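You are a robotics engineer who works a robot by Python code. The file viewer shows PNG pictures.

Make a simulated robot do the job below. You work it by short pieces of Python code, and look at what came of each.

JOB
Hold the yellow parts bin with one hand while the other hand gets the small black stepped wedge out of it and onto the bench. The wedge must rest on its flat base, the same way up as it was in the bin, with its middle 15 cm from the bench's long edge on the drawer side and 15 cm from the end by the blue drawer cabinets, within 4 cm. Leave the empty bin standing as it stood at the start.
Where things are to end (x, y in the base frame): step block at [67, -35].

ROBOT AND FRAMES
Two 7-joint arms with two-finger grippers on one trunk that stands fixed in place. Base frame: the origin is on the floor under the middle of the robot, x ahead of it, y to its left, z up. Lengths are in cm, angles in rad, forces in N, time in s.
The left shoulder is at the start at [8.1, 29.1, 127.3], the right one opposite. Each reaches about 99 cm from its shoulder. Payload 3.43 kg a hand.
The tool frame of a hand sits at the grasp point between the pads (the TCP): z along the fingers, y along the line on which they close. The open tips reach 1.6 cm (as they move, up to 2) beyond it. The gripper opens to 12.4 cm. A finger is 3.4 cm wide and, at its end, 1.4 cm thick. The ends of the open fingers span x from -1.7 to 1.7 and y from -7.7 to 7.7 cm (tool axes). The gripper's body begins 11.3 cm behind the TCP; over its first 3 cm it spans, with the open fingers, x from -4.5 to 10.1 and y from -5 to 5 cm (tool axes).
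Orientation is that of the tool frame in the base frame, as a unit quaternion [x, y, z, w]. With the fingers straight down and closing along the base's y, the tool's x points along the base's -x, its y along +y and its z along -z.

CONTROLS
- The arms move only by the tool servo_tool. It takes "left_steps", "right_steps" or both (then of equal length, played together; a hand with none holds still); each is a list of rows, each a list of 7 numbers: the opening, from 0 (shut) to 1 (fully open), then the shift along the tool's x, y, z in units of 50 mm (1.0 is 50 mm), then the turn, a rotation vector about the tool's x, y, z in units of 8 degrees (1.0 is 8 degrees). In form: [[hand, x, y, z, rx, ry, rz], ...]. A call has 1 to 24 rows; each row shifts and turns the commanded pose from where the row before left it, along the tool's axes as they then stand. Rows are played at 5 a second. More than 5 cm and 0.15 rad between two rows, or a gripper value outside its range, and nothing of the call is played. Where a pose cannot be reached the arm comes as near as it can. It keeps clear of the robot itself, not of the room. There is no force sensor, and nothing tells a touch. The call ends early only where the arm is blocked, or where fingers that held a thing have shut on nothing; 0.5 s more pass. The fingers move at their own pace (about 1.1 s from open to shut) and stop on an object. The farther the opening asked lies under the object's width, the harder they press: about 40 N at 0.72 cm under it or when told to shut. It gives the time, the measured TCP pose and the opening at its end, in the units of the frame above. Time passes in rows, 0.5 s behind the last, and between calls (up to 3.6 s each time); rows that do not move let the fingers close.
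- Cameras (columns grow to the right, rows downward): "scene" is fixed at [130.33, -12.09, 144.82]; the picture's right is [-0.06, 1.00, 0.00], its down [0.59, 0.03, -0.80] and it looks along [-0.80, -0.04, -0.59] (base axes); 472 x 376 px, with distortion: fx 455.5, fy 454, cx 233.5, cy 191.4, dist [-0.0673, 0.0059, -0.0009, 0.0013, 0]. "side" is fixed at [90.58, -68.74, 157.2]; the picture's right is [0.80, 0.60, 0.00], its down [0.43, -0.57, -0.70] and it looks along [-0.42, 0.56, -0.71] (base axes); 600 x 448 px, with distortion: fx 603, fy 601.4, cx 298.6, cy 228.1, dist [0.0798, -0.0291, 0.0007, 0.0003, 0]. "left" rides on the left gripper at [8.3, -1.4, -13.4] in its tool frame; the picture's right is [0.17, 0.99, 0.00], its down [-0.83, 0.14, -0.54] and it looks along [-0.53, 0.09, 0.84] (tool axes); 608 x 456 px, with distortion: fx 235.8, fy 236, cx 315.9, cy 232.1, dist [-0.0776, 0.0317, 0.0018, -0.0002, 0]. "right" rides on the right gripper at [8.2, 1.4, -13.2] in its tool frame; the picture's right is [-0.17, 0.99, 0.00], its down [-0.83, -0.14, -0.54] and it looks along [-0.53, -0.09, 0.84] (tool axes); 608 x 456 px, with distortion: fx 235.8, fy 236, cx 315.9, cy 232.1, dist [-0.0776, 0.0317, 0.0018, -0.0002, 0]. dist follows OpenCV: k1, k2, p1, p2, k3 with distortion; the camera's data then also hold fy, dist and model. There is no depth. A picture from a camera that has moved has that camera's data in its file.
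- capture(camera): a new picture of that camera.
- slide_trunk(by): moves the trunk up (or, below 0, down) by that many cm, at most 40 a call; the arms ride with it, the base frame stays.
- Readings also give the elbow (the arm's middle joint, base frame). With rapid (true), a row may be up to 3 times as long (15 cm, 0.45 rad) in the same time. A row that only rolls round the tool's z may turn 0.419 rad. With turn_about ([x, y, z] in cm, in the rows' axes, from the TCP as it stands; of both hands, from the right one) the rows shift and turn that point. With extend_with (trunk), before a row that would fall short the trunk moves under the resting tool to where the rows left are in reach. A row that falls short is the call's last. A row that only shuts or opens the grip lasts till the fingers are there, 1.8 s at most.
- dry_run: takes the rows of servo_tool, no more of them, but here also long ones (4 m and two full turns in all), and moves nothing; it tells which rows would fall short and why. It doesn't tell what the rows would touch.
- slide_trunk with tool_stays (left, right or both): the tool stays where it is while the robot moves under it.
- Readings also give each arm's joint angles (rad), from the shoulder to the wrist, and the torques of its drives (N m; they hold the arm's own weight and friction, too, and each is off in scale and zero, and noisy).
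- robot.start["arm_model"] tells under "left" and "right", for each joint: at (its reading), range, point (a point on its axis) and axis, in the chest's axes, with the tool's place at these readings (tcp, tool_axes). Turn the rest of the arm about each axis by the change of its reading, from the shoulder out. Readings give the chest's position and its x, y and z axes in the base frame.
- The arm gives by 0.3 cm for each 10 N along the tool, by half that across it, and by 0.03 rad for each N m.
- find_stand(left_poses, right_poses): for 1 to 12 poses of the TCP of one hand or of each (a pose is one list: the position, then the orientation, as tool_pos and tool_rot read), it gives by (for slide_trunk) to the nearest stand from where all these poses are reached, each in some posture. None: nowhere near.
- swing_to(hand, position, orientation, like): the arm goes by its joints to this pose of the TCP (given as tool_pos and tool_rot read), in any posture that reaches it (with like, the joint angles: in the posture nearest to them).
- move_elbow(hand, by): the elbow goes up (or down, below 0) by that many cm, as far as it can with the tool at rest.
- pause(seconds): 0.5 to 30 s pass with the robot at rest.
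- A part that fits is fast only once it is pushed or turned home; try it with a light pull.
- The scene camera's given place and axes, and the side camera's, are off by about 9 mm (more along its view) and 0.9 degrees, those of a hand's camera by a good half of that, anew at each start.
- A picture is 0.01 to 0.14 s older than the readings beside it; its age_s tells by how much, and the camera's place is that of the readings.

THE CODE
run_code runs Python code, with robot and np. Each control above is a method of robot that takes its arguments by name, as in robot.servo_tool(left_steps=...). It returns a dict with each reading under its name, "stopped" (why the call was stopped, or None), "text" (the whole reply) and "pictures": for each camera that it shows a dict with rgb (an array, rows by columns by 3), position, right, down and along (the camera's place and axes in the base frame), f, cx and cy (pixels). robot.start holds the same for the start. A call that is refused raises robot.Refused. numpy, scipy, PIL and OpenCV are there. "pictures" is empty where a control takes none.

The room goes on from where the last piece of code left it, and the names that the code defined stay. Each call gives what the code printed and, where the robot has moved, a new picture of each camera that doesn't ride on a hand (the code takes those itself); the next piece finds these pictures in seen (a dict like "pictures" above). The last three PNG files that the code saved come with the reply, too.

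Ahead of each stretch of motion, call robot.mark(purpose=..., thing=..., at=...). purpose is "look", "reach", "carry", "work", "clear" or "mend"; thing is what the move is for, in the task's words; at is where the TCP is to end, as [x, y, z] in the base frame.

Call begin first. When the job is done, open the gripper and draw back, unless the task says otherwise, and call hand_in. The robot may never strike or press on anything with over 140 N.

Request:
begin()

```text
The code runs in /workdir/runs/start0.
time: 0.0
left_tool_pos: [57.74, 7.47, 108.35]
left_tool_rot: [-0.001, 1.0, 0.001, 0.0]
left_grip_width: 12.39
left_joint angles: [2.478, 0.159, -1.78, 1.496, -1.459, 0.405, 2.889]
left_joint torques: [25.31, 1.73, 9.62, -1.13, 0.39, -0.05, 0.38]
left_elbow: [43.87, 32.15, 141.69]
right_tool_pos: [42.0, -44.58, 111.94]
right_tool_rot: [0.0, 1.0, 0.001, 0.0]
right_grip_width: 12.41
right_joint angles: [0.246, 2.25, 0.374, 2.201, -1.176, 0.536, 2.531]
right_joint torques: [11.0, 11.99, 6.85, -3.69, 0.06, -0.03, -0.07]
right_elbow: [17.39, -58.36, 151.0]
trunk travel left (down, up): [-42.9, 16.1]
chest position: [6.35, -0.01, 128.32]
chest axes: [[0.8743, 0.0, -0.4853], [0.0, 1.0, 0.0], [0.4853, 0.0, 0.8743]]
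at 0 s; pictures: scene, side
```

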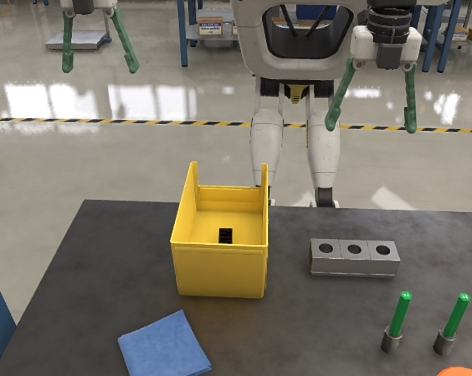

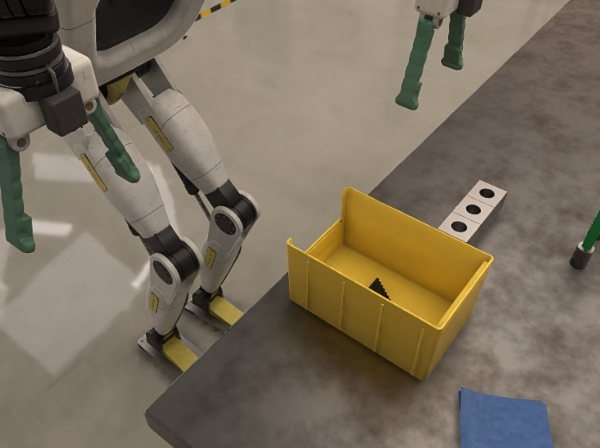

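```python
import cv2, json
from PIL import Image
print(robot.start.keys())
print(robot.start['arm_model'])
P={}
for c in ['scene','side','left','right']:
    r=robot.capture(camera=c)
    P[c]=r['pictures'][c]
    print(c,{k:v for k,v in P[c].items() if k!='rgb'})
def save(p,name,box=None,s=2):
    im=Image.fromarray(p['rgb'] if isinstance(p,dict) else p)
    if box: im=im.crop(box)
    im=im.resize((int(im.width*s),int(im.height*s)),Image.BICUBIC)
    im.save(name)
save(P['left'],'l.png');save(P['right'],'r.png');save(P['side'],'s.png',(270,160,530,400),4)
```

```text
dict_keys(['stopped', 'text', 'time', 'left_tool_pos', 'left_tool_rot', 'left_grip_width', 'left_joint angles', 'left_joint torques', 'left_elbow', 'right_tool_pos', 'right_tool_rot', 'right_grip_width', 'right_joint angles', 'right_joint torques', 'right_elbow', 'trunk travel left (down, up)', 'chest position', 'chest axes', 'pictures', 'arm_model'])
{'left': {'at': [2.47854, 0.15848, -1.78006, 1.49505, -1.45997, 0.40509, 2.88817], 'range': [[-1.15192, 2.96706], [-0.40143, 2.56563], [-2.56563, 2.56563], [0.03491, 2.51327], [-1.46608, 1.46608], [-2.00713, 2.00713], [-3.00197, 3.00197]], 'point': [[2.0, 21.6, 0.0], [2.0, 29.1, 0.0], [9.02, 30.92, 8.98], [26.22, 32.07, 29.93], [36.46, 6.65, 33.87], [42.72, 7.44, 28.9], [45.39, 7.44, 24.1]], 'axis': [[0.0, -1.0, 0.0], [-0.7881, 0.0, 0.6156], [-0.6078, -0.1578, -0.7782], [0.7507, 0.2051, -0.628], [-0.5865, -0.2304, -0.7765], [-0.219, 0.9681, -0.1218], [-0.4854, 0.0002, 0.8743]], 'slides': [False, False, False, False, False, False, False], 'tcp': [54.61, 7.44, 7.48], 'tool_axes': [[-0.8743, 0.0001, -0.4854], [0.0002, 1.0, -0.0001], [0.4854, -0.0002, -0.8743]]}, 'right': {'at': [0.24679, 2.25043, 0.37333, 2.20103, -1.17618, 0.53651, 2.5309], 'range': [[-1.15192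, 2.96706], [-0.40143, 2.56563], [-2.56563, 2.56563], [0.03491, 2.51327], [-1.46608, 1.46608], [-2.00713, 2.00713], [-3.00197, 3.00197]], 'point': [[2.0, -21.61, 0.0], [2.0, -29.1, 0.0], [0.23, -38.08, 7.04], [-1.23, -58.29, 25.06], [20.95, -42.18, 28.88], [27.24, -44.53, 24.49], [29.91, -44.53, 19.68]], 'axis': [[0.0, -1.0, 0.0], [-0.9697, 0.0, -0.2443], [-0.1536, -0.7778, 0.6094], [-0.5307, 0.5852, 0.6132], [0.3672, -0.4933, 0.7886], [0.5011, 0.8192, 0.279], [0.4858, 0.0006, -0.8741]], 'slides': [False, False, False, False, False, False, False], 'tcp': [39.14, -44.52, 3.07], 'tool_axes': [[-0.8741, 0.0001, -0.4858], [-0.0002, 1.0, 0.0006], [0.4858, 0.0006, -0.8741]]}}
scene {'position': array([130.33, -12.09, 144.82]), 'right': array([-0.0559,  0.9984,  0.    ]), 'down': array([ 0.5932,  0.0332, -0.8044]), 'along': array([-0.8031, -0.045 , -0.5942]), 'f': 455.5, 'cx': 233.5, 'cy': 191.4, 'fy': 454.0, 'dist': array([-0.0673,  0.0059, -0.0009,  0.0013,  0.    ]), 'model': 'radial', 'age_s': 0.078}
side {'position': array([ 90.58, -68.74, 157.2 ]), 'right': array([0.7986, 0.6019, 0.    ]), 'down': array([ 0.4274, -0.5672, -0.704 ]), 'along': array([-0.4237,  0.5622, -0.7102]), 'f': 603.0, 'cx': 298.6, 'cy': 228.1, 'fy': 601.4, 'dist': array([ 0.0798, -0.0291,  0.0007,  0.0003,  0.    ]), 'model': 'radial', 'age_s': 0.094}
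left {'position': array([ 49.32,   6.1 , 121.95]), 'right': array([-1.658e-01,  9.862e-01, -5.000e-04]), 'down': array([0.8307, 0.1399, 0.5388]), 'along': array([ 0.5315,  0.0889, -0.8424]), 'f': 235.8, 'cx': 315.9, 'cy': 232.1, 'fy': 236.0, 'dist': array([-0.0776,  0.0317,  0.0018, -0.0002,  0.    ]), 'model': 'radial', 'age_s': 0.1}
right {'position': array([ 33.99, -43.15, 125.14]), 'right': array([1.661e-01, 9.862e-01, 1.000e-04]), 'down': array([ 0.8302, -0.1398,  0.5397]), 'along': array([ 0.5323, -0.0896, -0.8419]), 'f': 235.8, 'cx': 315.9, 'cy': 232.1, 'fy': 236.0, 'dist': array([-0.0776,  0.0317,  0.0018, -0.0002,  0.    ]), 'model': 'radial', 'age_s': 0.079}
at 0 s; pictures: l.png, r.png, s.png
```

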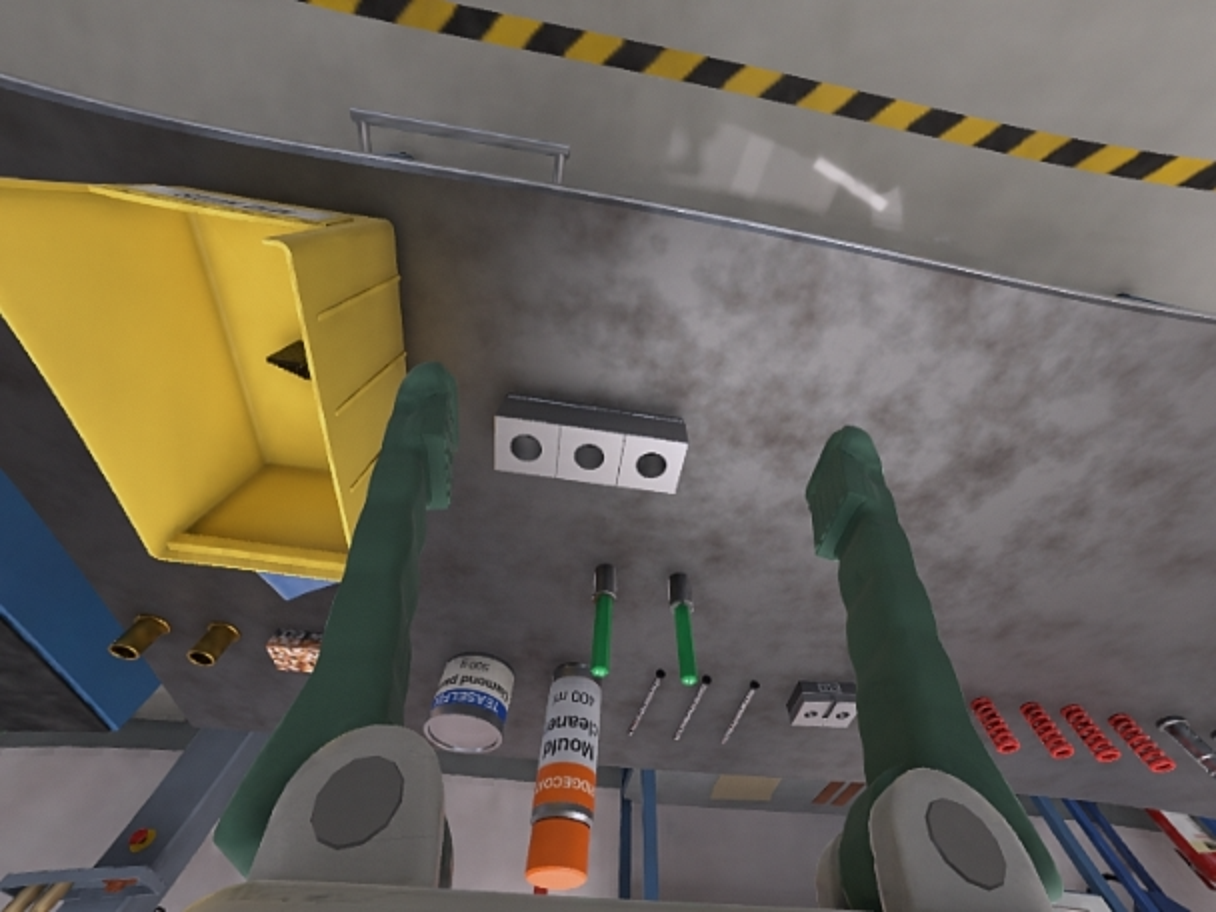

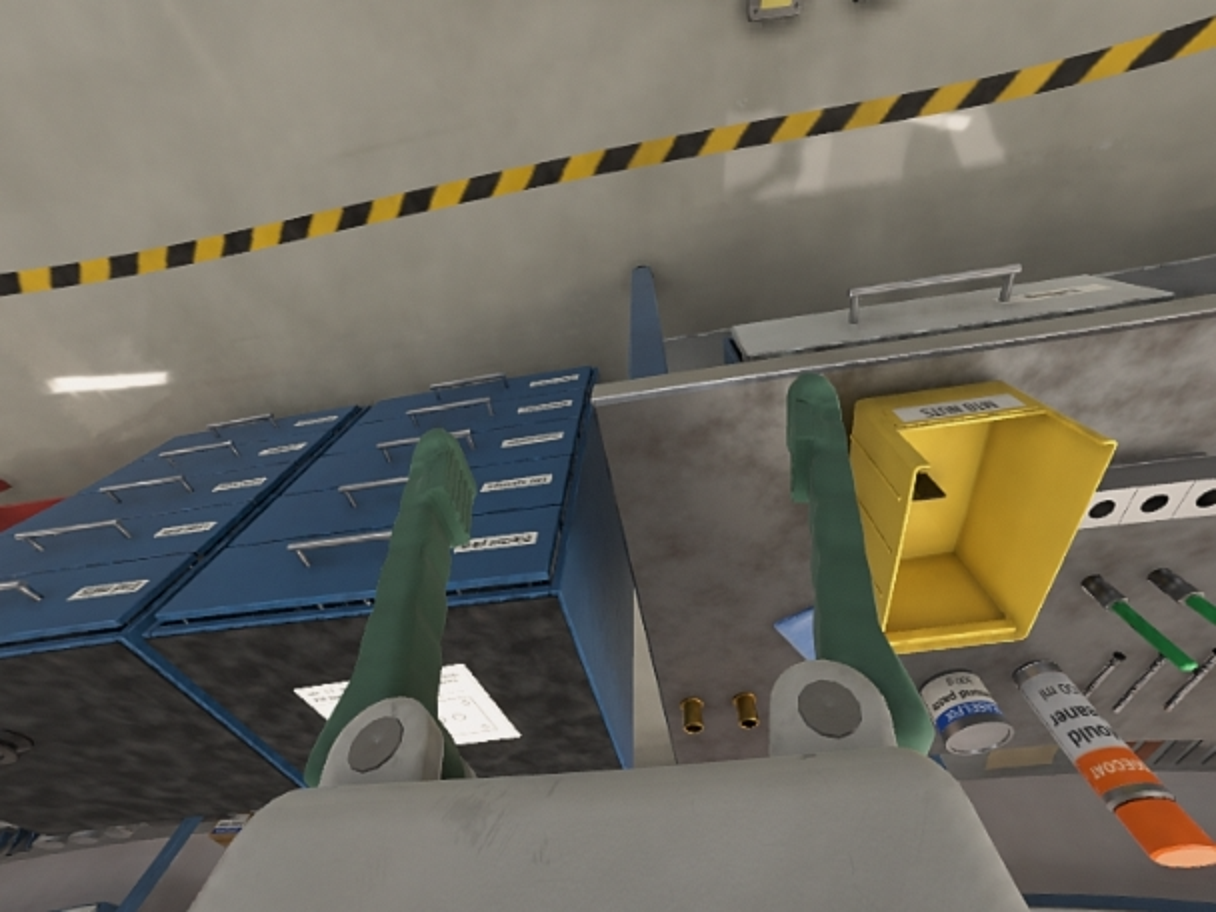

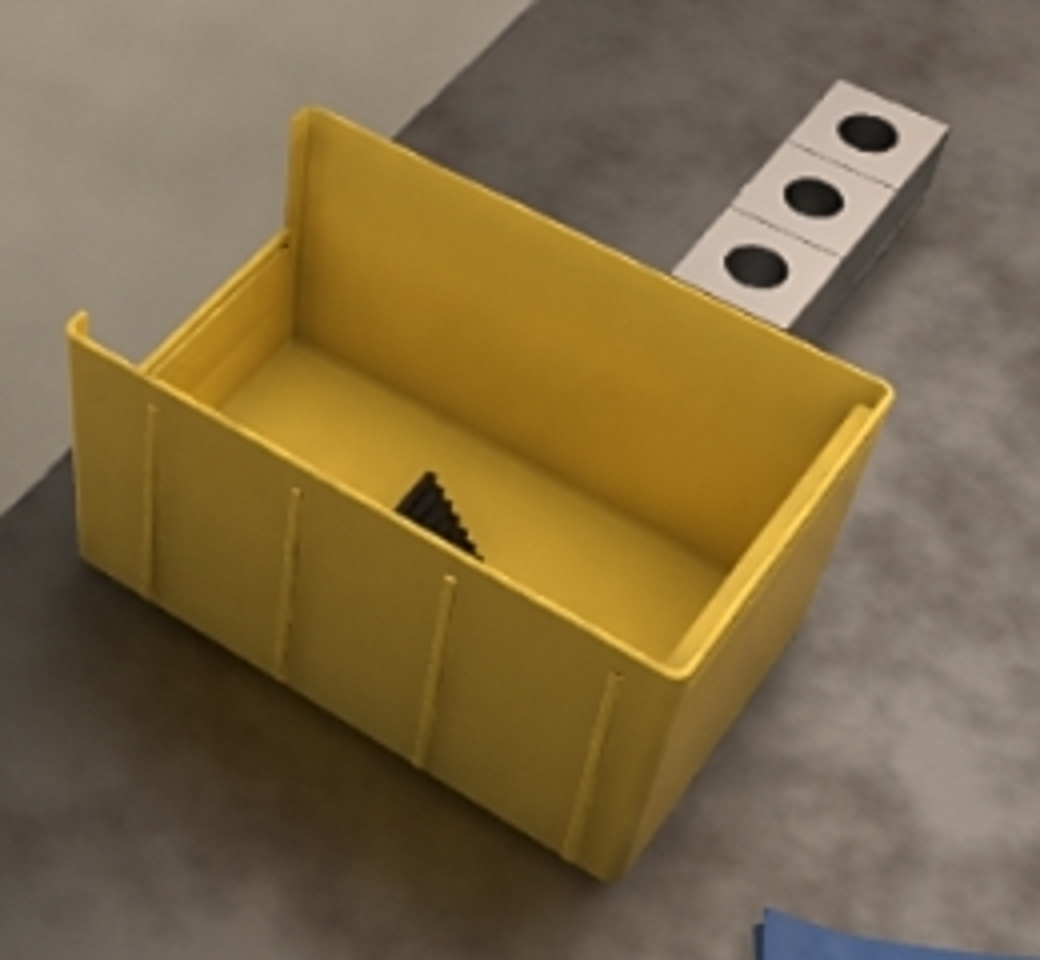

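```python
save(P['scene'],'sc.png',(150,145,310,305),6)
save(P['left'],'l.png',(0,70,240,310),4)
save(P['right'],'r.png',(405,170,585,350),6)
```

```text
at 0 s; pictures: sc.png, l.png, r.png
```

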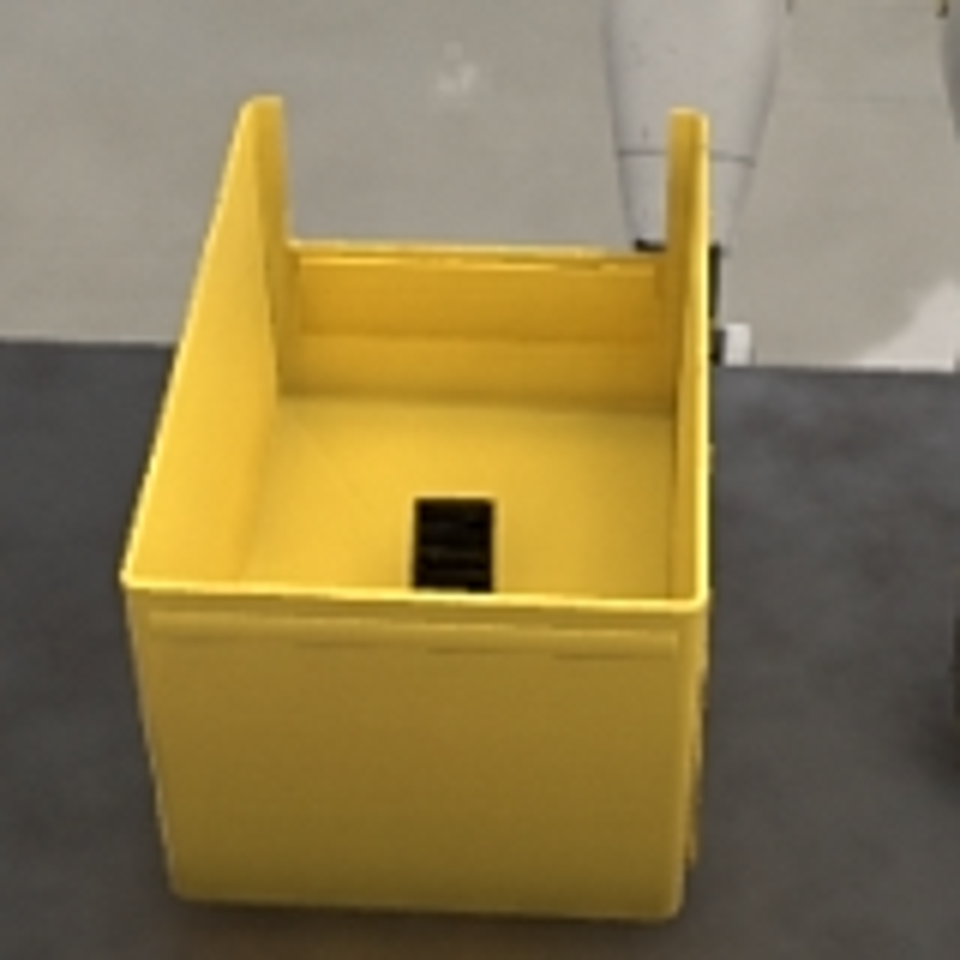

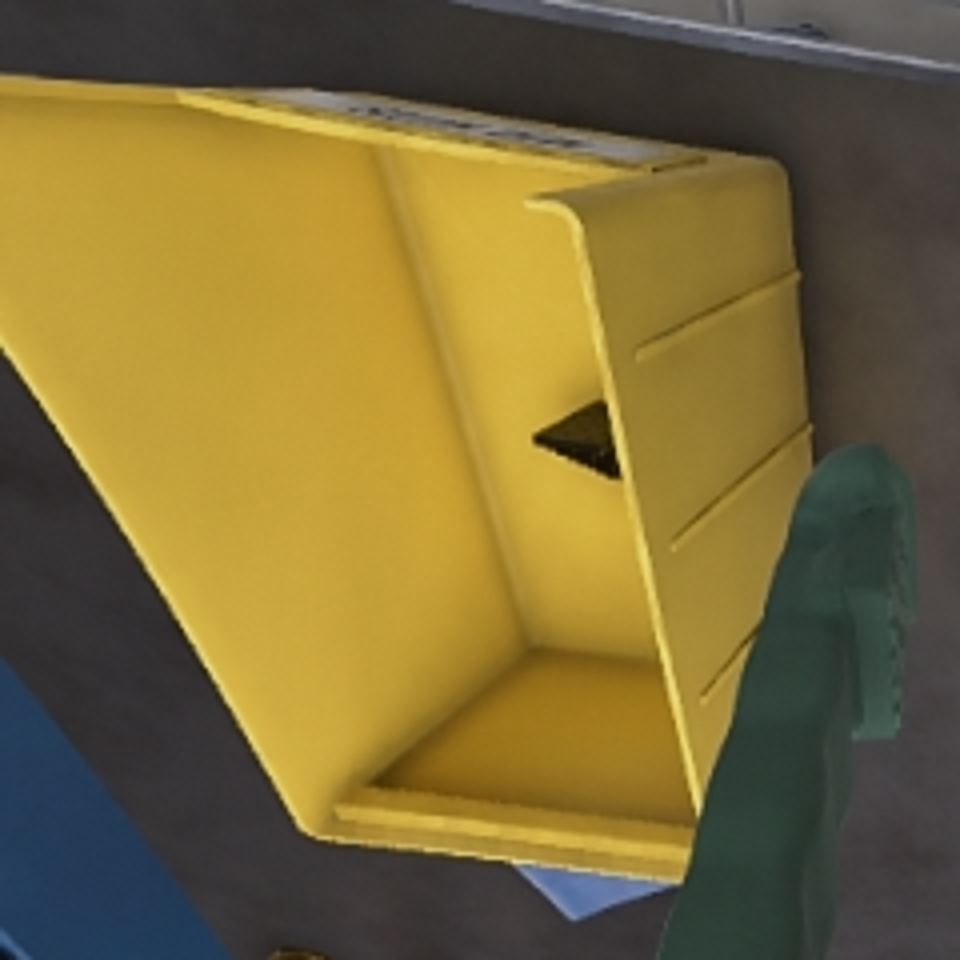

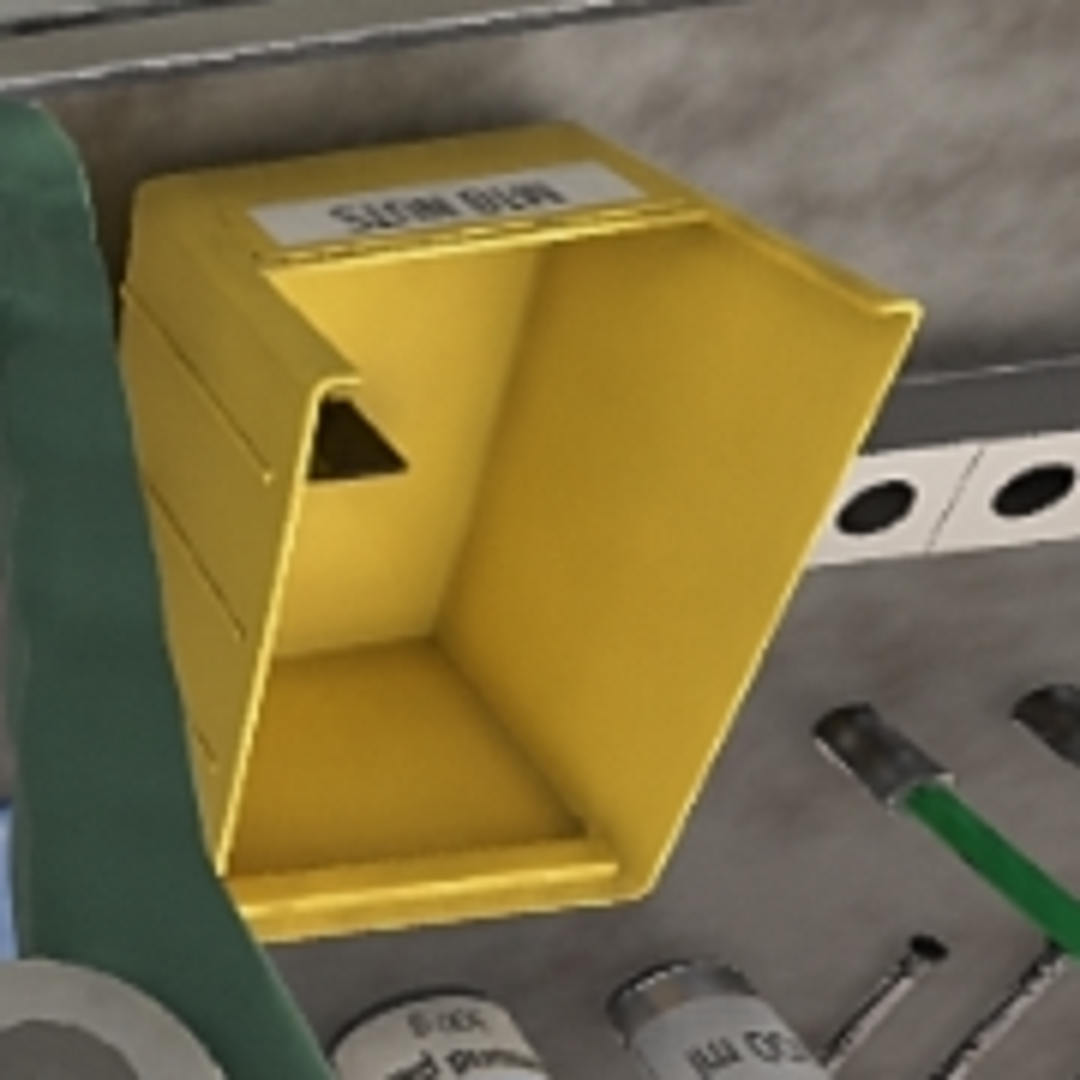

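```python
from scipy.spatial.transform import Rotation as R
from scipy.optimize import least_squares
def K(p): return np.array([[p['f'],0,p['cx']],[0,p['fy'],p['cy']],[0,0,1.]])
def Rc(p):
    M=np.stack([p['right'],p['down'],p['along']],1)
    u,_,v=np.linalg.svd(M); return u@v
def ray(p,uv):
    n=cv2.undistortPointsIter(np.array([[uv]],float),K(p),np.array(p['dist'],float),None,None,(3,100,1e-9))[0,0]
    d=Rc(p)@np.array([n[0],n[1],1]); return np.array(p['position'],float),d/np.linalg.norm(d)
def proj(p,X):
    X=np.atleast_2d(np.array(X,float)); Xc=(X-p['position'])@Rc(p)
    return cv2.projectPoints(Xc,np.zeros(3),np.zeros(3),K(p),np.array(p['dist'],float))[0][:,0]
def tri(obs):
    A=np.zeros((3,3));b=np.zeros(3);rs=[]
    for p,uv in obs:
        o,d=ray(p,uv);M=np.eye(3)-np.outer(d,d);A+=M;b+=M@o;rs.append((o,M))
    X=np.linalg.solve(A,b); return X,[round(float(np.linalg.norm(M@(X-o))),2) for o,M in rs]
def onz(p,uv,z):
    o,d=ray(p,uv); return o+d*(z-o[2])/d[2]
crop={'scene':((150,145),6),'side':((270,160),4),'left':((0,70),4),'right':((405,170),6)}
def cv(c,u,v):
    (a,b),s=crop[c]; return (a+u/s-.5,b+v/s-.5)
pts={'A':dict(scene=(250,100),side=(72,322),right=(318,385)),
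'B':dict(scene=(703,115),side=(312,107),left=(577,208),right=(917,307)),
'C':dict(scene=(702,607),side=(890,388),right=(648,895)),
'D':dict(scene=(125,580),side=(680,677),left=(305,835)),
'Db':dict(scene=(175,895),side=(612,882)),
'Ab':dict(side=(82,556),right=(140,182)),
'Bb':dict(left=(782,160),right=(565,122)),
'wl':dict(scene=(494,498),side=(431,472),right=(410,468)),
'wr':dict(scene=(416,498),left=(533,438)),
'lipL':dict(scene=(665,257),side=(287,232),right=(700,205)),
}
OBS={k:{c:cv(c,*uv) for c,uv in v.items()} for k,v in pts.items()}
OBS['h1']=dict(scene=(325.5,248),side=cv('side',756,266),left=(526/2-.5,447/2-.5),right=cv('right',876,508))
OBS['h2']=dict(scene=(354,248.7),side=cv('side',813,198),left=(589/2-.5,456/2-.5),right=cv('right',1034,490))
OBS['h3']=dict(scene=(382.5,249.7),side=cv('side',867,133),left=(651/2-.5,465/2-.5))
OBS['corner']=dict(scene=(84,199),side=(145,412),right=(592/2-.5,402/2-.5))
OBS['g1']=dict(scene=(405.5,294),left=(600/2-.5,671/2-.5),right=(1190/2-.5,667/2-.5))
for k,v in OBS.items():
    X,e=tri([(P[c],uv) for c,uv in v.items()]); print(k,X.round(2),e)
```

```text
A [ 55.53 -24.81  96.94] [0.41, 0.89, 0.85]
B [ 55.49 -10.26  96.79] [0.52, 0.69, 0.58, 0.86]
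C [ 78.77 -10.14  96.63] [0.28, 0.57, 0.66]
D [ 78.71 -24.9   97.23] [0.51, 0.29, 0.37]
Db [ 78.16 -24.3   84.11] [0.37, 0.37]
Ab [ 55.7  -25.05  85.35] [0.42, 0.42]
Bb [ 55.59 -11.22  84.08] [0.58, 0.58]
wl [ 65.64 -16.31  88.71] [0.33, 0.56, 0.66]
wr [ 65.53 -18.86  88.61] [0.47, 0.47]
lipL [ 55.63 -11.15  90.96] [0.33, 0.7, 0.8]
h1 [70.25  0.67 88.57] [0.34, 0.61, 0.15, 0.75]
h2 [70.28  5.79 88.53] [0.27, 0.56, 0.17, 0.8]
h3 [70.06 11.19 88.56] [0.19, 0.22, 0.08]
corner [ 51.98 -49.96  84.03] [0.55, 0.63, 0.33]
g1 [87.77  9.2  96.12] [0.41, 0.41, 0.68]
at 0 s; pictures: none, as the robot has not moved
```

```python
cams=['scene','side','left','right']
sig={'scene':(0.7,0.012),'side':(0.7,0.012),'left':(0.35,0.007),'right':(0.35,0.007)}
def adj(p,d):
    q=dict(p);M=Rc(p);q['position']=np.array(p['position'])+M@d[:3]
    M=M@R.from_rotvec(d[3:]).as_matrix();q['right'],q['down'],q['along']=M.T;return q
keys=list(OBS)
X0=np.array([tri([(P[c],uv) for c,uv in OBS[k].items()])[0] for k in keys])
def res(x):
    r=[];Q={}
    for i,c in enumerate(cams):
        d=x[6*i:6*i+6];Q[c]=adj(P[c],d);r+=list(d[:3]/sig[c][0])+list(d[3:]/sig[c][1])
    X=x[24:].reshape(-1,3)
    for k,Xi in zip(keys,X):
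        for c,uv in OBS[k].items(): r+=list((proj(Q[c],Xi)[0]-uv)/0.8)
    Xi=X[keys.index('corner')]; r+=[(Xi[0]-52)/.4,(Xi[1]+50)/.4]
    return np.array(r)
s=least_squares(res,np.r_[np.zeros(24),X0.ravel()],loss='soft_l1')
D={c:s.x[6*i:6*i+6] for i,c in enumerate(cams)}
for c in cams: print(c,D[c].round(3))
for k,X in zip(keys,s.x[24:].reshape(-1,3)): print(k,X.round(2))
print(s.cost)
save(P['scene'],'sc.png',(300,0,460,150),6)
save(P['side'],'s.png',(0,0,200,270),4)
```

```text
scene [ 0.241 -0.261  0.227  0.003 -0.004 -0.003]
side [-0.168  0.497 -0.172  0.001  0.002 -0.014]
left [-0.122  0.125  0.868 -0.001 -0.     0.001]
right [ 1.350e-01 -9.800e-02 -1.343e+00  1.000e-03  2.000e-03 -3.000e-03]
A [ 55.41 -24.67  97.07]
B [55.39 -9.97 97.02]
C [78.6  -9.91 97.05]
D [ 78.72 -24.75  97.17]
Db [ 78.38 -24.41  84.71]
Ab [ 55.69 -24.31  84.44]
Bb [ 55.5  -10.46  84.6 ]
wl [ 65.51 -16.1   88.97]
wr [ 65.56 -18.58  89.01]
lipL [ 55.33 -10.97  91.19]
h1 [70.    0.86 89.04]
h2 [69.98  5.89 89.07]
h3 [69.99 10.93 89.08]
corner [ 52.   -50.06  83.84]
g1 [86.98  9.3  96.67]
10.00289657784553
at 0 s; pictures: sc.png, s.png
```

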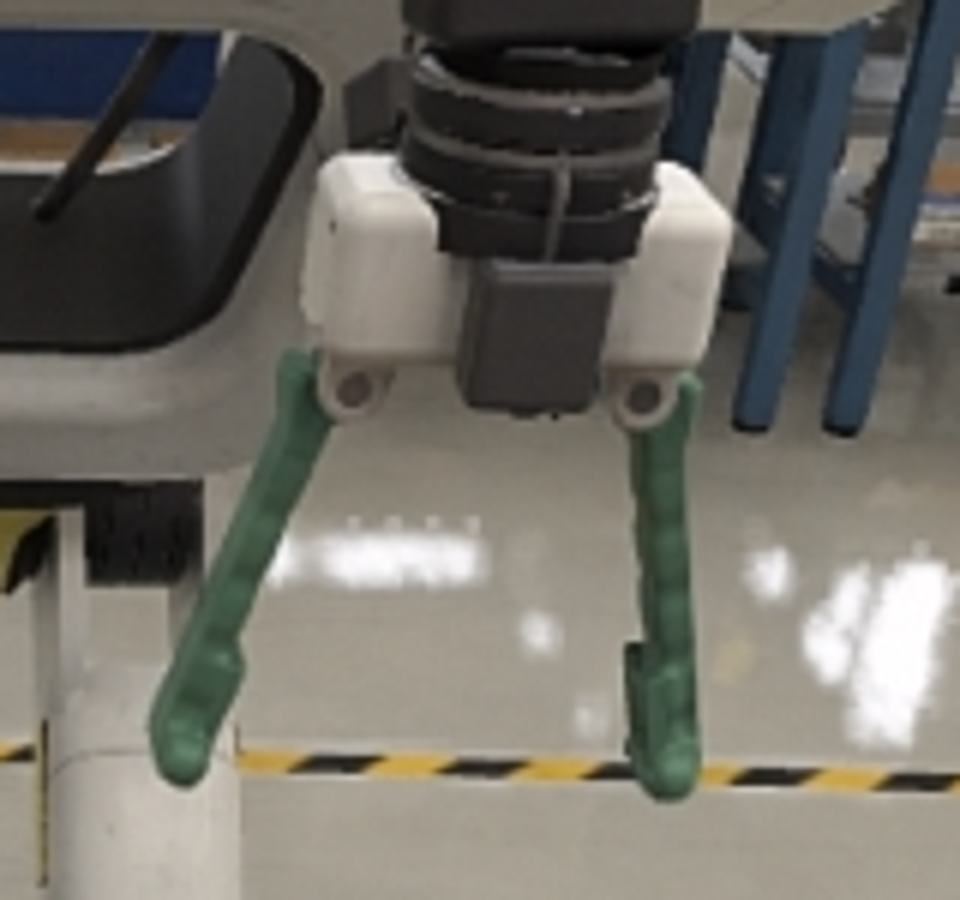

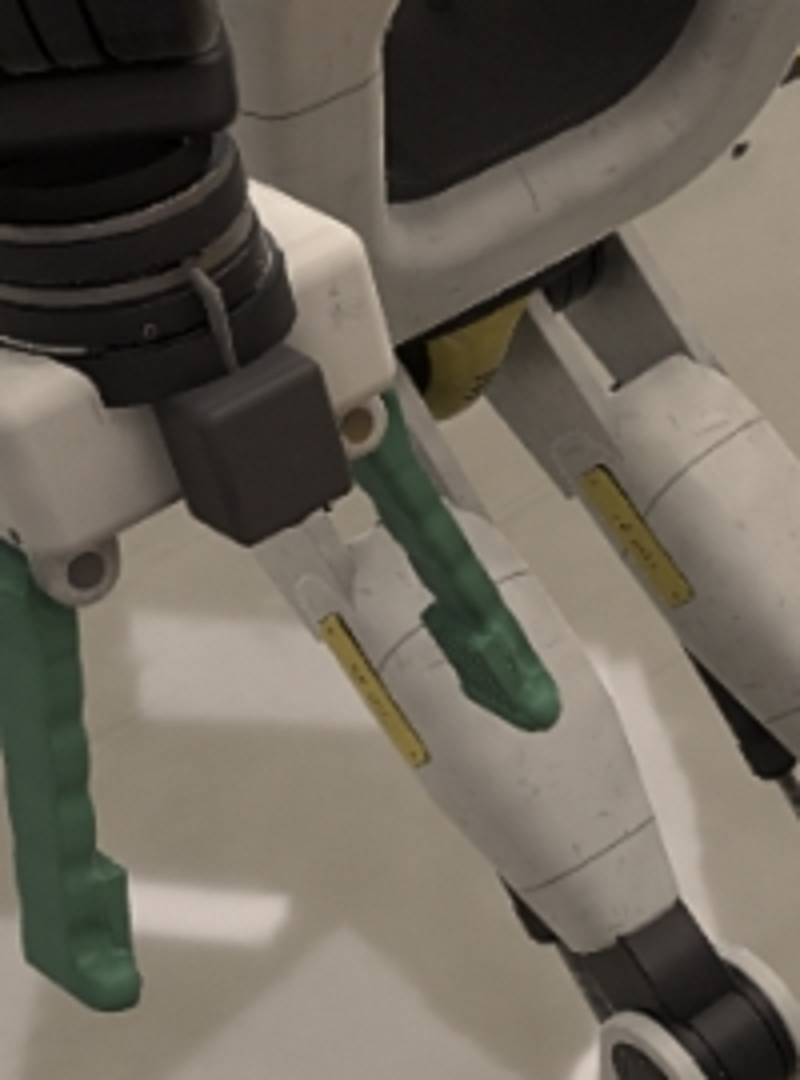

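```python
Q={c:adj(P[c],D[c]) for c in cams}
def onp(p,uv,ax,val):
    o,d=ray(p,uv); return o+d*(val-o[ax])/d[ax]
print('slope',onp(Q['side'],cv('side',431,472),1,-16.1),onp(Q['side'],cv('side',483,558),1,-16.1))
print('back bottom',onp(Q['right'],cv('right',345,397),1,-16.1),onp(Q['left'],cv('left',600,400),1,-18.6),onp(Q['left'],cv('left',618,480),1,-18.6))
print('floor',tri([(Q['left'],cv('left',532,648)),]+[(Q['left'],cv('left',532,648.1))])[0] if 0 else '',tri([(Q['side'],cv('side',295,340)),(Q['scene'],cv('scene',672,412))]))
print('cam in scene',(proj(Q['scene'],P['left']['position'])-[300,0])*6)
L=np.array(robot.start['left_tool_pos'])
for n,uv in dict(hingeL=(352,388),hingeR=(642,398),tipL=(182,785),tipR=(668,800),padtopR=(627,645),padbotR=(627,755),padtopL=(245,660),bodyTL=(320,160),bodyTR=(732,215),bodyBL=(322,355),bodyBR=(702,365),wristL=(405,20),wristR=(700,20)).items():
    print(n,(onp(Q['scene'],(300+uv[0]/6-.5,uv[1]/6-.5),0,L[0]+(2.3 if n[0] in 'hb' else (0 if n[0]=='w' else 1.2)))-L).round(2))
def Rt(pitch,yaw=0):
    # pitch>0: fingers point forward(+x)
    return R.from_euler('y',-pitch,degrees=True)*R.from_euler('z',yaw,degrees=True)*R.from_quat([0,1,0,0])
def row(p0,R0,p1,R1,g):
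    return [float(g)]+list(R0.inv().apply(np.array(p1)-p0)/5)+list((R0.inv()*R1).as_rotvec()/np.radians(8))
st=robot.start
for th in [45,60,70,80]:
    r=robot.dry_run(left_steps=[row(np.array(st['left_tool_pos']),R.from_quat(st['left_tool_rot']),[60.5,-10,94],Rt(th),.4)])
    print('L',th,r['text'])
for th in [0,-10,-15,-20]:
    r=robot.dry_run(right_steps=[row(np.array(st['right_tool_pos']),R.from_quat(st['right_tool_rot']),[66.5,-28,103],Rt(th),.4),row(np.array([66.5,-28,103]),Rt(th),[66.5,-17.3,102],Rt(th),.4),row(np.array([66.5,-17.3,102]),Rt(th),[66.5,-17.3,87],Rt(th),.4)])
    print('R',th,r['text'])
```

```text
slope [ 65.53147695 -16.1         88.88099114] [ 68.1645895 -16.1        85.8630493]
back bottom [ 65.39956202 -16.1         84.75622386] [ 65.46504529 -18.6         84.86402865] [ 69.0116847  -18.6         84.76230866]
floor  (array([ 55.94089388, -10.53072832,  85.03928636]), [0.01, 0.01])
cam in scene [[395.95559101 160.8099678 ]]
hingeL [ 2.3  -4.04 10.8 ]
hingeR [ 2.3   3.52 10.79]
tipL [ 1.2  -6.84 -1.69]
tipR [ 1.2   7.23 -1.64]
padtopR [1.2  5.   3.22]
padbotR [ 1.2   5.73 -0.23]
padtopL [ 1.2  -5.56  2.36]
bodyTL [ 2.3  -5.73 16.68]
bodyTR [ 2.3   4.77 15.65]
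bodyBL [ 2.3  -4.95 11.66]
bodyBR [ 2.3   4.88 11.74]
wristL [ 0.   -3.66 19.59]
wristR [ 0.    3.67 19.82]
L 45 left hand would fall short: row 1 (row 1: joint 5, 7 at its end (1 is at the shoulder); short by 18.0 cm and 0.628 rad; another posture of the arm reaches the last pose; with extend_with the robot looks for a place from which the rows are in reach)
L 60 left hand would fall short: row 1 (row 1: joint 5, 7 at its end (1 is at the shoulder); short by 19.5 cm and 0.908 rad; another posture of the arm reaches the last pose; with extend_with the robot looks for a place from which the rows are in reach)
L 70 left hand would fall short: row 1 (row 1: joint 5, 7 at its end (1 is at the shoulder); short by 20.0 cm and 1.065 rad; another posture of the arm reaches the last pose; with extend_with the robot looks for a place from which the rows are in reach)
L 80 left hand would fall short: row 1 (row 1: joint 5, 7 at its end (1 is at the shoulder); short by 20.3 cm and 1.257 rad; another posture of the arm reaches the last pose; with extend_with the robot looks for a place from which the rows are in reach)
R 0 right hand would fall short: row 1, 2, 3 (row 1: joint 2, 5 at its end (1 is at the shoulder); short by 5.2 cm and 0.0 rad; another posture of the arm reaches the last pose; with extend_with the robot looks for a place from which the rows are in reach)
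R -10 right hand would fall short: row 1, 2, 3 (row 1: joint 2, 5 at its end (1 is at the shoulder); short by 9.4 cm and 0.052 rad; another posture of the arm reaches the last pose; with extend_with the robot looks for a place from which the rows are in reach)
R -15 right hand would fall short: row 1, 2, 3 (row 1: joint 2, 5 at its end (1 is at the shoulder); short by 11.2 cm and 0.087 rad; another posture of the arm reaches the last pose; with extend_with the robot looks for a place from which the rows are in reach)
R -20 right hand would fall short: row 1, 2, 3 (row 1: joint 2, 5 at its end (1 is at the shoulder); short by 12.8 cm and 0.157 rad; another posture of the arm reaches the last pose; with extend_with the robot looks for a place from which the rows are in reach)
at 0 s; pictures: scene, side
```

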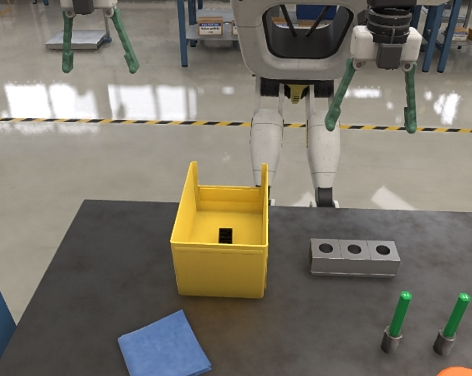

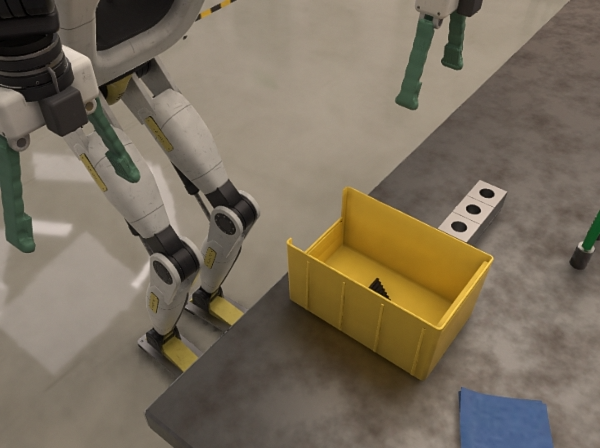

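```python
AM=st['arm_model']
CH=(np.array(st['chest position']),np.array(st['chest axes']).T)
def rotm(a,t):
    a=a/np.linalg.norm(a);Kx=np.array([[0,-a[2],a[1]],[a[2],0,-a[0]],[-a[1],a[0],0]]);return np.eye(3)+np.sin(t)*Kx+(1-np.cos(t))*Kx@Kx
MM={h:{k:np.array(v) for k,v in AM[h].items()} for h in AM}
def fk(h,q,ch=None,jac=False):
    ch=ch or CH;m=MM[h];Rm=ch[1].copy();t=ch[0].copy();ps=[];ax=[]
    for i in range(7):
        p=m['point'][i];ps.append(Rm@p+t);ax.append(Rm@m['axis'][i])
        Ri=rotm(m['axis'][i],q[i]-m['at'][i]);t=t+Rm@(p-Ri@p);Rm=Rm@Ri
    X=Rm@m['tcp']+t;T=Rm@m['tool_axes'].T
    ps=np.array(ps);ax=np.array(ax)
    if jac: return X,T,ps,np.vstack([np.cross(ax,X-ps).T,ax.T*30])
    return X,T,ps
for h in ['left','right']:
    X,T,ps=fk(h,st[h+'_joint angles']);print(X.round(2),T.round(2),ps.round(1))
def ik(h,p,Rg,q0,ch=None,n=80,center=0.0):
    q=np.array(q0,float);lo,hi=MM[h]['range'].T;G=Rg.as_matrix()
    for it in range(n):
        X,T,ps,J=fk(h,q,ch,True)
        e=np.r_[p-X,30*R.from_matrix(G@T.T).as_rotvec()]
        if np.linalg.norm(e)<.02 and (center==0 or it>n-10): break
        Ji=J.T@np.linalg.inv(J@J.T+1.0*np.eye(6));dq=Ji@e
        if center and it<n-10:
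            g=1/(q-lo+.05)**2-1/(hi-q+.05)**2
            nv=np.linalg.svd(J)[2][-1];dq+=nv*np.clip(center*(nv@g),-.08,.08)
        dq*=min(1,.35/np.abs(dq).max());q=np.clip(q+dq,lo,hi)
    return q,np.linalg.norm(e)
def marg(h,q):
    lo,hi=MM[h]['range'].T;return np.minimum(q-lo,hi-q)
rng=np.random.default_rng(0)
def sols(h,p,Rg,N=30,ch=None):
    lo,hi=MM[h]['range'].T;out=[]
    for i in range(N):
        q,e=ik(h,np.array(p,float),Rg,st[h+'_joint angles'] if i==0 else rng.uniform(lo,hi),ch,120,.03)
        if e<.1 and all(np.abs(q-o).max()>.4 for o in out): out.append(q)
    return out
np.set_printoptions(suppress=True,linewidth=170)
for h,p,ths in [('left',[60.5,-10,94],[30,45,60,80]),('right',[66.7,-17.3,87.5],[0,-15,15])]:
  for yaw in [0,180]:
    for th in ths:
        print(h,th,yaw)
        for q in sols(h,p,Rt(th,yaw)):
            print('   ',q.round(2),'m',marg(h,q).min().round(2),'elbow',fk(h,q)[2][3].round(0),'dq',np.abs(q-st[h+'_joint angles']).max().round(2))
```

```text
[ 57.71   7.42 108.33] [[-1.  0. -0.]
 [ 0.  1. -0.]
 [ 0. -0. -1.]] [[  8.1  21.6 127.3]
 [  8.1  29.1 127.3]
 [ 18.6  30.9 131.8]
 [ 43.8  32.1 141.7]
 [ 54.7   6.7 140.2]
 [ 57.7   7.4 132.8]
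 [ 57.7   7.4 127.3]]
[ 42.07 -44.52 111.99] [[-1. -0.  0.]
 [-0.  1.  0.]
 [-0.  0. -1.]] [[  8.1 -21.6 127.3]
 [  8.1 -29.1 127.3]
 [ 10.  -38.1 134.4]
 [ 17.5 -58.3 150.8]
 [ 38.7 -42.2 143.4]
 [ 42.1 -44.5 136.5]
 [ 42.1 -44.5 131. ]]
left 30 0
    [ 2.36 -0.33 -2.09  1.43 -1.11 -0.17 -2.93] m 0.07 elbow [ 43.  14. 136.] dq 5.82
    [ 1.23 -0.2  -1.01  1.55  0.25 -1.82  0.78] m 0.18 elbow [ 34.  19. 100.] dq 2.23
left 45 0
    [ 2.19 -0.33 -1.97  1.49 -1.36 -0.62 -2.82] m 0.07 elbow [ 44.  14. 130.] dq 5.71
    [ 1.32 -0.06 -1.27  1.65  0.08 -1.72  1.18] m 0.29 elbow [ 37.  24. 102.] dq 2.12
left 60 0
    [ 1.55 -0.01 -1.63  1.68 -0.03 -1.69  1.66] m 0.32 elbow [ 41.  26. 108.] dq 2.09
    [ 0.87 -0.4  -1.09  1.5   1.47 -0.79 -0.49] m 0.0 elbow [22. 12. 96.] dq 3.38
left 80 0
    [ 1.77 -0.15 -2.05  1.59 -0.22 -1.78  2.26] m 0.22 elbow [ 44.  21. 115.] dq 2.19
    [ 0.77 -0.3  -1.17  1.45  1.26 -0.39 -0.2 ] m 0.11 elbow [19. 15. 93.] dq 3.08
left 30 180
    [ 2.24 -0.28 -1.94  1.4  -1.25 -0.29  0.12] m 0.13 elbow [ 44.  16. 132.] dq 2.77
    [ 1.2  -0.21 -0.95  1.55  0.08 -1.82 -2.26] m 0.19 elbow [ 33.  19. 100.] dq 5.14
left 45 180
    [ 2.19 -0.33 -1.98  1.5  -1.36 -0.61  0.32] m 0.07 elbow [ 43.  14. 130.] dq 2.57
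    [ 1.3  -0.07 -1.2   1.65 -0.11 -1.72 -1.83] m 0.29 elbow [ 36.  23. 101.] dq 4.72
left 60 180
    [ 1.53 -0.01 -1.58  1.67 -0.2  -1.69 -1.37] m 0.32 elbow [ 41.  25. 107.] dq 4.26
    [ 0.87 -0.4  -1.09  1.5   1.47 -0.79  2.65] m 0.0 elbow [22. 12. 96.] dq 2.93
    [ 1.59 -0.02 -1.74  1.67  0.31 -1.69 -1.71] m 0.32 elbow [ 42.  25. 109.] dq 4.6
left 80 180
    [ 0.71 -0.32 -1.1   1.46  1.19 -0.32  2.9 ] m 0.08 elbow [17. 14. 93.] dq 2.65
    [ 1.75 -0.14 -1.99  1.58 -0.41 -1.79 -0.76] m 0.22 elbow [ 43.  21. 114.] dq 3.65
right 0 0
    [ 2.17  0.21 -2.06  1.17 -1.17  0.26  2.57] m 0.3 elbow [ 46. -34. 129.] dq 2.43
right -15 0
    [ 2.12 -0.11 -2.49  0.62 -1.21  0.94  2.33] m 0.07 elbow [ 46. -23. 126.] dq 2.87
    [ 1.75 -0.08  0.3   0.12 -1.41 -1.88  1.46] m 0.05 elbow [ 45. -27. 118.] dq 2.42
right 15 0
    [ 1.03 -0.03 -0.32  1.61  0.2  -1.87  0.13] m 0.14 elbow [ 30. -27.  96.] dq 2.4
    [ 2.09  0.37 -1.87  1.49 -1.17 -0.2   2.68] m 0.3 elbow [ 45. -40. 127.] dq 2.24
right 0 180
    [ 2.2   0.19 -2.12  1.19 -1.12  0.3  -0.54] m 0.35 elbow [ 46. -34. 130.] dq 3.07
right -15 180
    [ 2.1  -0.12 -2.48  0.57 -1.26  0.94 -0.87] m 0.08 elbow [ 46. -23. 126.] dq 3.4
right 15 180
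    [ 1.01 -0.14 -0.09  1.6  -0.37 -1.88 -2.66] m 0.13 elbow [ 29. -24.  96.] dq 5.19
    [ 2.16  0.35 -2.    1.51 -1.08 -0.14 -0.41] m 0.39 elbow [ 45. -39. 129.] dq 2.94
    [ 1.13  0.08 -0.61  1.54  0.88 -1.93  2.85] m 0.08 elbow [ 33. -30.  98.] dq 2.46
at 0 s; pictures: none, as the robot has not moved
```

```python
def path(h,q0,q1,n=11):
    for s_ in np.linspace(0,1,n):
        q=np.array(q0)*(1-s_)+np.array(q1)*s_;X,T,ps=fk(h,q)
        tips=[X+T@np.array([0,y,1.6]) for y in(-7.7,7.7)]
        print(round(s_,1),'tcp',X.round(1),'z',T[:,2].round(2),'tips',tips[0].round(0),tips[1].round(0),'cam',(X+T@[10,0,-12]).round(0),'elb',ps[3].round(0))
def follow(h,q,wps,Rg):
    for p in wps:
        q,e=ik(h,np.array(p,float),Rg,q,None,120,.03)
        print(p,q.round(2),round(e,2),'m',marg(h,q).min().round(2),'sv',np.linalg.svd(fk(h,q,None,True)[3])[1][-1].round(1),'elb',fk(h,q)[2][3].round(0),'w',fk(h,q)[2][4].round(0))
    return q
for th in (55,65):
    qL=follow('left',[1.55,-0.01,-1.63,1.68,-0.03,-1.69,1.66],[[60,-10.2,94],[56.5,-10.2,99],[53,-10.2,104]],Rt(th))
    path('left',st['left_joint angles'],qL)
qR=follow('right',[2.2,0.19,-2.12,1.19,-1.12,0.3,-0.54],[[67,-35,87],[67,-35,102],[66.8,-17.3,87.3],[66.8,-17.3,102],[66.8,-17.3,108]],Rt(0,180))
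path('right',st['right_joint angles'],qR)
print('cabinet',[onp(Q['right'],(u/2,v/2),0,52).round(1) for u,v in [(557,590),(597,368),(150,635)]])
```

```text
[60, -10.2, 94] [ 1.47 -0.01 -1.51  1.68  0.   -1.7   1.51] 0.0 m 0.31 sv 11.3 elb [ 40.  25. 106.] w [ 40.  -2. 107.]
[56.5, -10.2, 99] [ 1.47 -0.04 -1.45  1.82 -0.   -1.86  1.46] 0.0 m 0.15 sv 11.9 elb [ 40.  25. 106.] w [ 38.  -3. 111.]
[53, -10.2, 104] [ 1.48 -0.08 -1.4   1.93  0.   -2.01  1.4 ] 0.34 m 0.0 sv 12.9 elb [ 40.  23. 106.] w [ 35.  -3. 115.]
0.0 tcp [ 57.7   7.4 108.3] z [-0. -0. -1.] tips [ 58.  -0. 107.] [ 58.  15. 107.] cam [ 48.   7. 120.] elb [ 44.  32. 142.]
0.1 tcp [ 60.1   1.6 104.4] z [ 0.16 -0.11 -0.98] tips [ 58.  -6. 103.] [ 62.   9. 102.] cam [ 49.   5. 114.] elb [ 45.  31. 138.]
0.2 tcp [ 61.4  -5.1 102.1] z [ 0.29 -0.26 -0.92] tips [ 58. -12. 101.] [ 65.   1. 100.] cam [ 50.   2. 109.] elb [ 46.  30. 135.]
0.3 tcp [ 61.6 -11.5 101.5] z [ 0.41 -0.41 -0.82] tips [ 58. -18. 101.] [67. -6. 99.] cam [ 50.  -2. 106.] elb [ 47.  29. 131.]
0.4 tcp [ 61.2 -16.9 102.4] z [ 0.51 -0.52 -0.68] tips [ 57. -23. 102.] [ 67. -12. 101.] cam [ 50.  -6. 103.] elb [ 47.  28. 127.]
0.5 tcp [ 60.5 -20.4 104.3] z [ 0.61 -0.58 -0.54] tips [ 56. -27. 104.] [ 67. -16. 103.] cam [ 49. -10. 102.] elb [ 46.  27. 124.]
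0.6 tcp [ 59.9 -21.8 106.4] z [ 0.71 -0.57 -0.42] tips [ 56. -29. 106.] [ 66. -17. 105.] cam [ 48. -13. 102.] elb [ 46.  26. 120.]
0.7 tcp [ 59.2 -21.  107.9] z [ 0.8  -0.48 -0.34] tips [ 57. -28. 108.] [ 64. -15. 107.] cam [ 46. -14. 103.] elb [ 45.  26. 116.]
0.8 tcp [ 58.2 -18.4 108. ] z [ 0.87 -0.35 -0.35] tips [ 57. -26. 108.] [ 62. -12. 107.] cam [ 44. -14. 103.] elb [ 44.  25. 113.]
0.9 tcp [ 56.4 -14.7 106.7] z [ 0.89 -0.18 -0.43] tips [ 56. -23. 106.] [ 59.  -7. 106.] cam [ 41. -12. 103.] elb [ 42.  24. 110.]
1.0 tcp [ 53.  -10.4 104. ] z [ 0.82 -0.01 -0.57] tips [ 54. -18. 103.] [ 54.  -3. 103.] cam [ 37. -10. 103.] elb [ 40.  23. 106.]
[60, -10.2, 94] [ 1.62 -0.03 -1.75  1.67 -0.08 -1.71  1.83] 0.0 m 0.3 sv 11.6 elb [ 42.  25. 110.] w [ 40.  -3. 106.]
[56.5, -10.2, 99] [ 1.61 -0.04 -1.67  1.82 -0.08 -1.86  1.75] 0.0 m 0.15 sv 11.9 elb [ 42.  25. 110.] w [ 37.  -3. 110.]
[53, -10.2, 104] [ 1.63 -0.07 -1.62  1.94 -0.01 -2.01  1.63] 0.0 m 0.0 sv 12.8 elb [ 43.  23. 111.] w [ 34.  -3. 113.]
0.0 tcp [ 57.7   7.4 108.3] z [-0. -0. -1.] tips [ 58.  -0. 107.] [ 58.  15. 107.] cam [ 48.   7. 120.] elb [ 44.  32. 142.]
0.1 tcp [ 60.6   2.5 104.5] z [ 0.17 -0.09 -0.98] tips [ 59.  -5. 103.] [ 63.  10. 103.] cam [ 49.   6. 114.] elb [ 45.  31. 139.]
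0.2 tcp [ 62.4  -3.3 102.1] z [ 0.32 -0.21 -0.92] tips [ 60. -11. 101.] [ 66.   3. 100.] cam [ 50.   3. 109.] elb [ 46.  30. 136.]
0.3 tcp [ 63.   -9.1 101.1] z [ 0.44 -0.35 -0.83] tips [ 60. -16. 100.] [68. -3. 99.] cam [ 51.  -1. 105.] elb [ 46.  29. 133.]
0.4 tcp [ 62.8 -14.1 101.5] z [ 0.55 -0.46 -0.7 ] tips [ 59. -21. 101.] [ 68.  -9. 100.] cam [ 51.  -5. 103.] elb [ 47.  29. 129.]
0.5 tcp [ 62.1 -17.7 102.8] z [ 0.65 -0.52 -0.56] tips [ 58. -25. 102.] [ 68. -13. 102.] cam [ 50.  -8. 101.] elb [ 47.  28. 126.]
0.6 tcp [ 61.1 -19.5 104.5] z [ 0.74 -0.52 -0.42] tips [ 58. -27. 104.] [ 67. -14. 104.] cam [ 49. -11. 101.] elb [ 46.  27. 123.]
0.7 tcp [ 59.9 -19.3 105.9] z [ 0.83 -0.46 -0.33] tips [ 57. -27. 105.] [ 65. -13. 105.] cam [ 47. -12. 100.] elb [ 46.  26. 120.]
0.8 tcp [ 58.4 -17.4 106.5] z [ 0.89 -0.34 -0.29] tips [ 57. -25. 106.] [ 62. -11. 106.] cam [ 45. -13. 100.] elb [ 45.  25. 117.]
0.9 tcp [ 56.2 -14.2 105.8] z [ 0.93 -0.18 -0.33] tips [ 56. -22. 106.] [ 59.  -7. 105.] cam [ 42. -12. 100.] elb [ 44.  24. 114.]
1.0 tcp [ 53.  -10.2 104. ] z [ 0.91 -0.   -0.42] tips [ 54. -18. 103.] [ 54.  -3. 103.] cam [ 38. -10. 100.] elb [ 43.  23. 111.]
[67, -35, 87] [ 2.19  0.51 -2.12  1.21 -1.14  0.26 -0.84] 0.0 m 0.33 sv 9.0 elb [ 43. -46. 130.] w [ 66. -33. 119.]
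[67, -35, 102] [ 2.52  0.49 -2.25  1.3  -1.22  0.49 -0.8 ] 0.0 m 0.25 sv 8.9 elb [ 41. -45. 140.] w [ 64. -32. 134.]
[66.8, -17.3, 87.3] [ 2.19  0.19 -2.12  1.18 -1.12  0.3  -0.54] 0.0 m 0.35 sv 8.7 elb [ 46. -34. 130.] w [ 65. -16. 119.]
[66.8, -17.3, 102] [ 2.49  0.19 -2.2   1.28 -1.16  0.54 -0.49] 0.0 m 0.31 sv 8.7 elb [ 44. -34. 141.] w [ 63. -15. 133.]
[66.8, -17.3, 108] [ 2.6   0.16 -2.23  1.26 -1.19  0.66 -0.51] 0.0 m 0.28 sv 8.2 elb [ 42. -33. 145.] w [ 62. -15. 139.]
0.0 tcp [ 42.1 -44.5 112. ] z [ 0.  0. -1.] tips [ 42. -52. 110.] [ 42. -37. 110.] cam [ 32. -45. 124.] elb [ 17. -58. 151.]
0.1 tcp [ 42.  -48.9 110.8] z [ 0.08  0.19 -0.98] tips [ 43. -56. 108.] [ 42. -41. 111.] cam [ 31. -52. 122.] elb [ 12. -63. 145.]
0.2 tcp [ 42.6 -49.8 107.3] z [ 0.14  0.4  -0.91] tips [ 44. -56. 103.] [ 41. -42. 109.] cam [ 31. -56. 116.] elb [  9. -66. 137.]
0.3 tcp [ 44.6 -47.  103.1] z [ 0.16  0.58 -0.8 ] tips [ 48. -52.  98.] [ 41. -40. 105.] cam [ 34. -57. 109.] elb [ 10. -68. 129.]
0.4 tcp [ 47.7 -40.8  99.7] z [ 0.11  0.72 -0.69] tips [ 53. -44.  95.] [ 42. -35. 102.] cam [ 39. -54. 102.] elb [ 15. -67. 123.]
0.5 tcp [ 50.8 -32.7  98. ] z [ 0.    0.79 -0.61] tips [ 58. -33.  94.] [ 44. -29. 100.] cam [ 46. -48.  98.] elb [ 22. -64. 119.]
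0.6 tcp [ 53.2 -24.4  97.5] z [-0.13  0.79 -0.6 ] tips [ 61. -23.  96.] [ 45. -24.  98.] cam [ 54. -40.  97.] elb [ 30. -60. 119.]
0.7 tcp [ 55.  -17.9  97.8] z [-0.24  0.7  -0.67] tips [ 62. -14.  97.] [ 48. -20.  96.] cam [ 61. -32.  99.] elb [ 37. -54. 122.]
0.8 tcp [ 57.2 -14.4  98.7] z [-0.28  0.52 -0.81] tips [62. -8. 99.] [ 52. -19.  96.] cam [ 67. -25. 103.] elb [ 42. -47. 129.]
0.9 tcp [ 61.1 -14.4 101.4] z [-0.19  0.28 -0.94] tips [ 63.  -7. 101.] [ 58. -21.  98.] cam [ 73. -21. 110.] elb [ 44. -40. 137.]
1.0 tcp [ 66.8 -17.3 108. ] z [ 0.  0. -1.] tips [ 67. -10. 106.] [ 67. -25. 106.] cam [ 77. -17. 120.] elb [ 42. -33. 145.]
cabinet [array([ 52. , -50.1, 108.2]), array([ 52., -50.,  75.]), array([ 52. , -76.4, 108.3])]
at 0 s; pictures: none, as the robot has not moved
```

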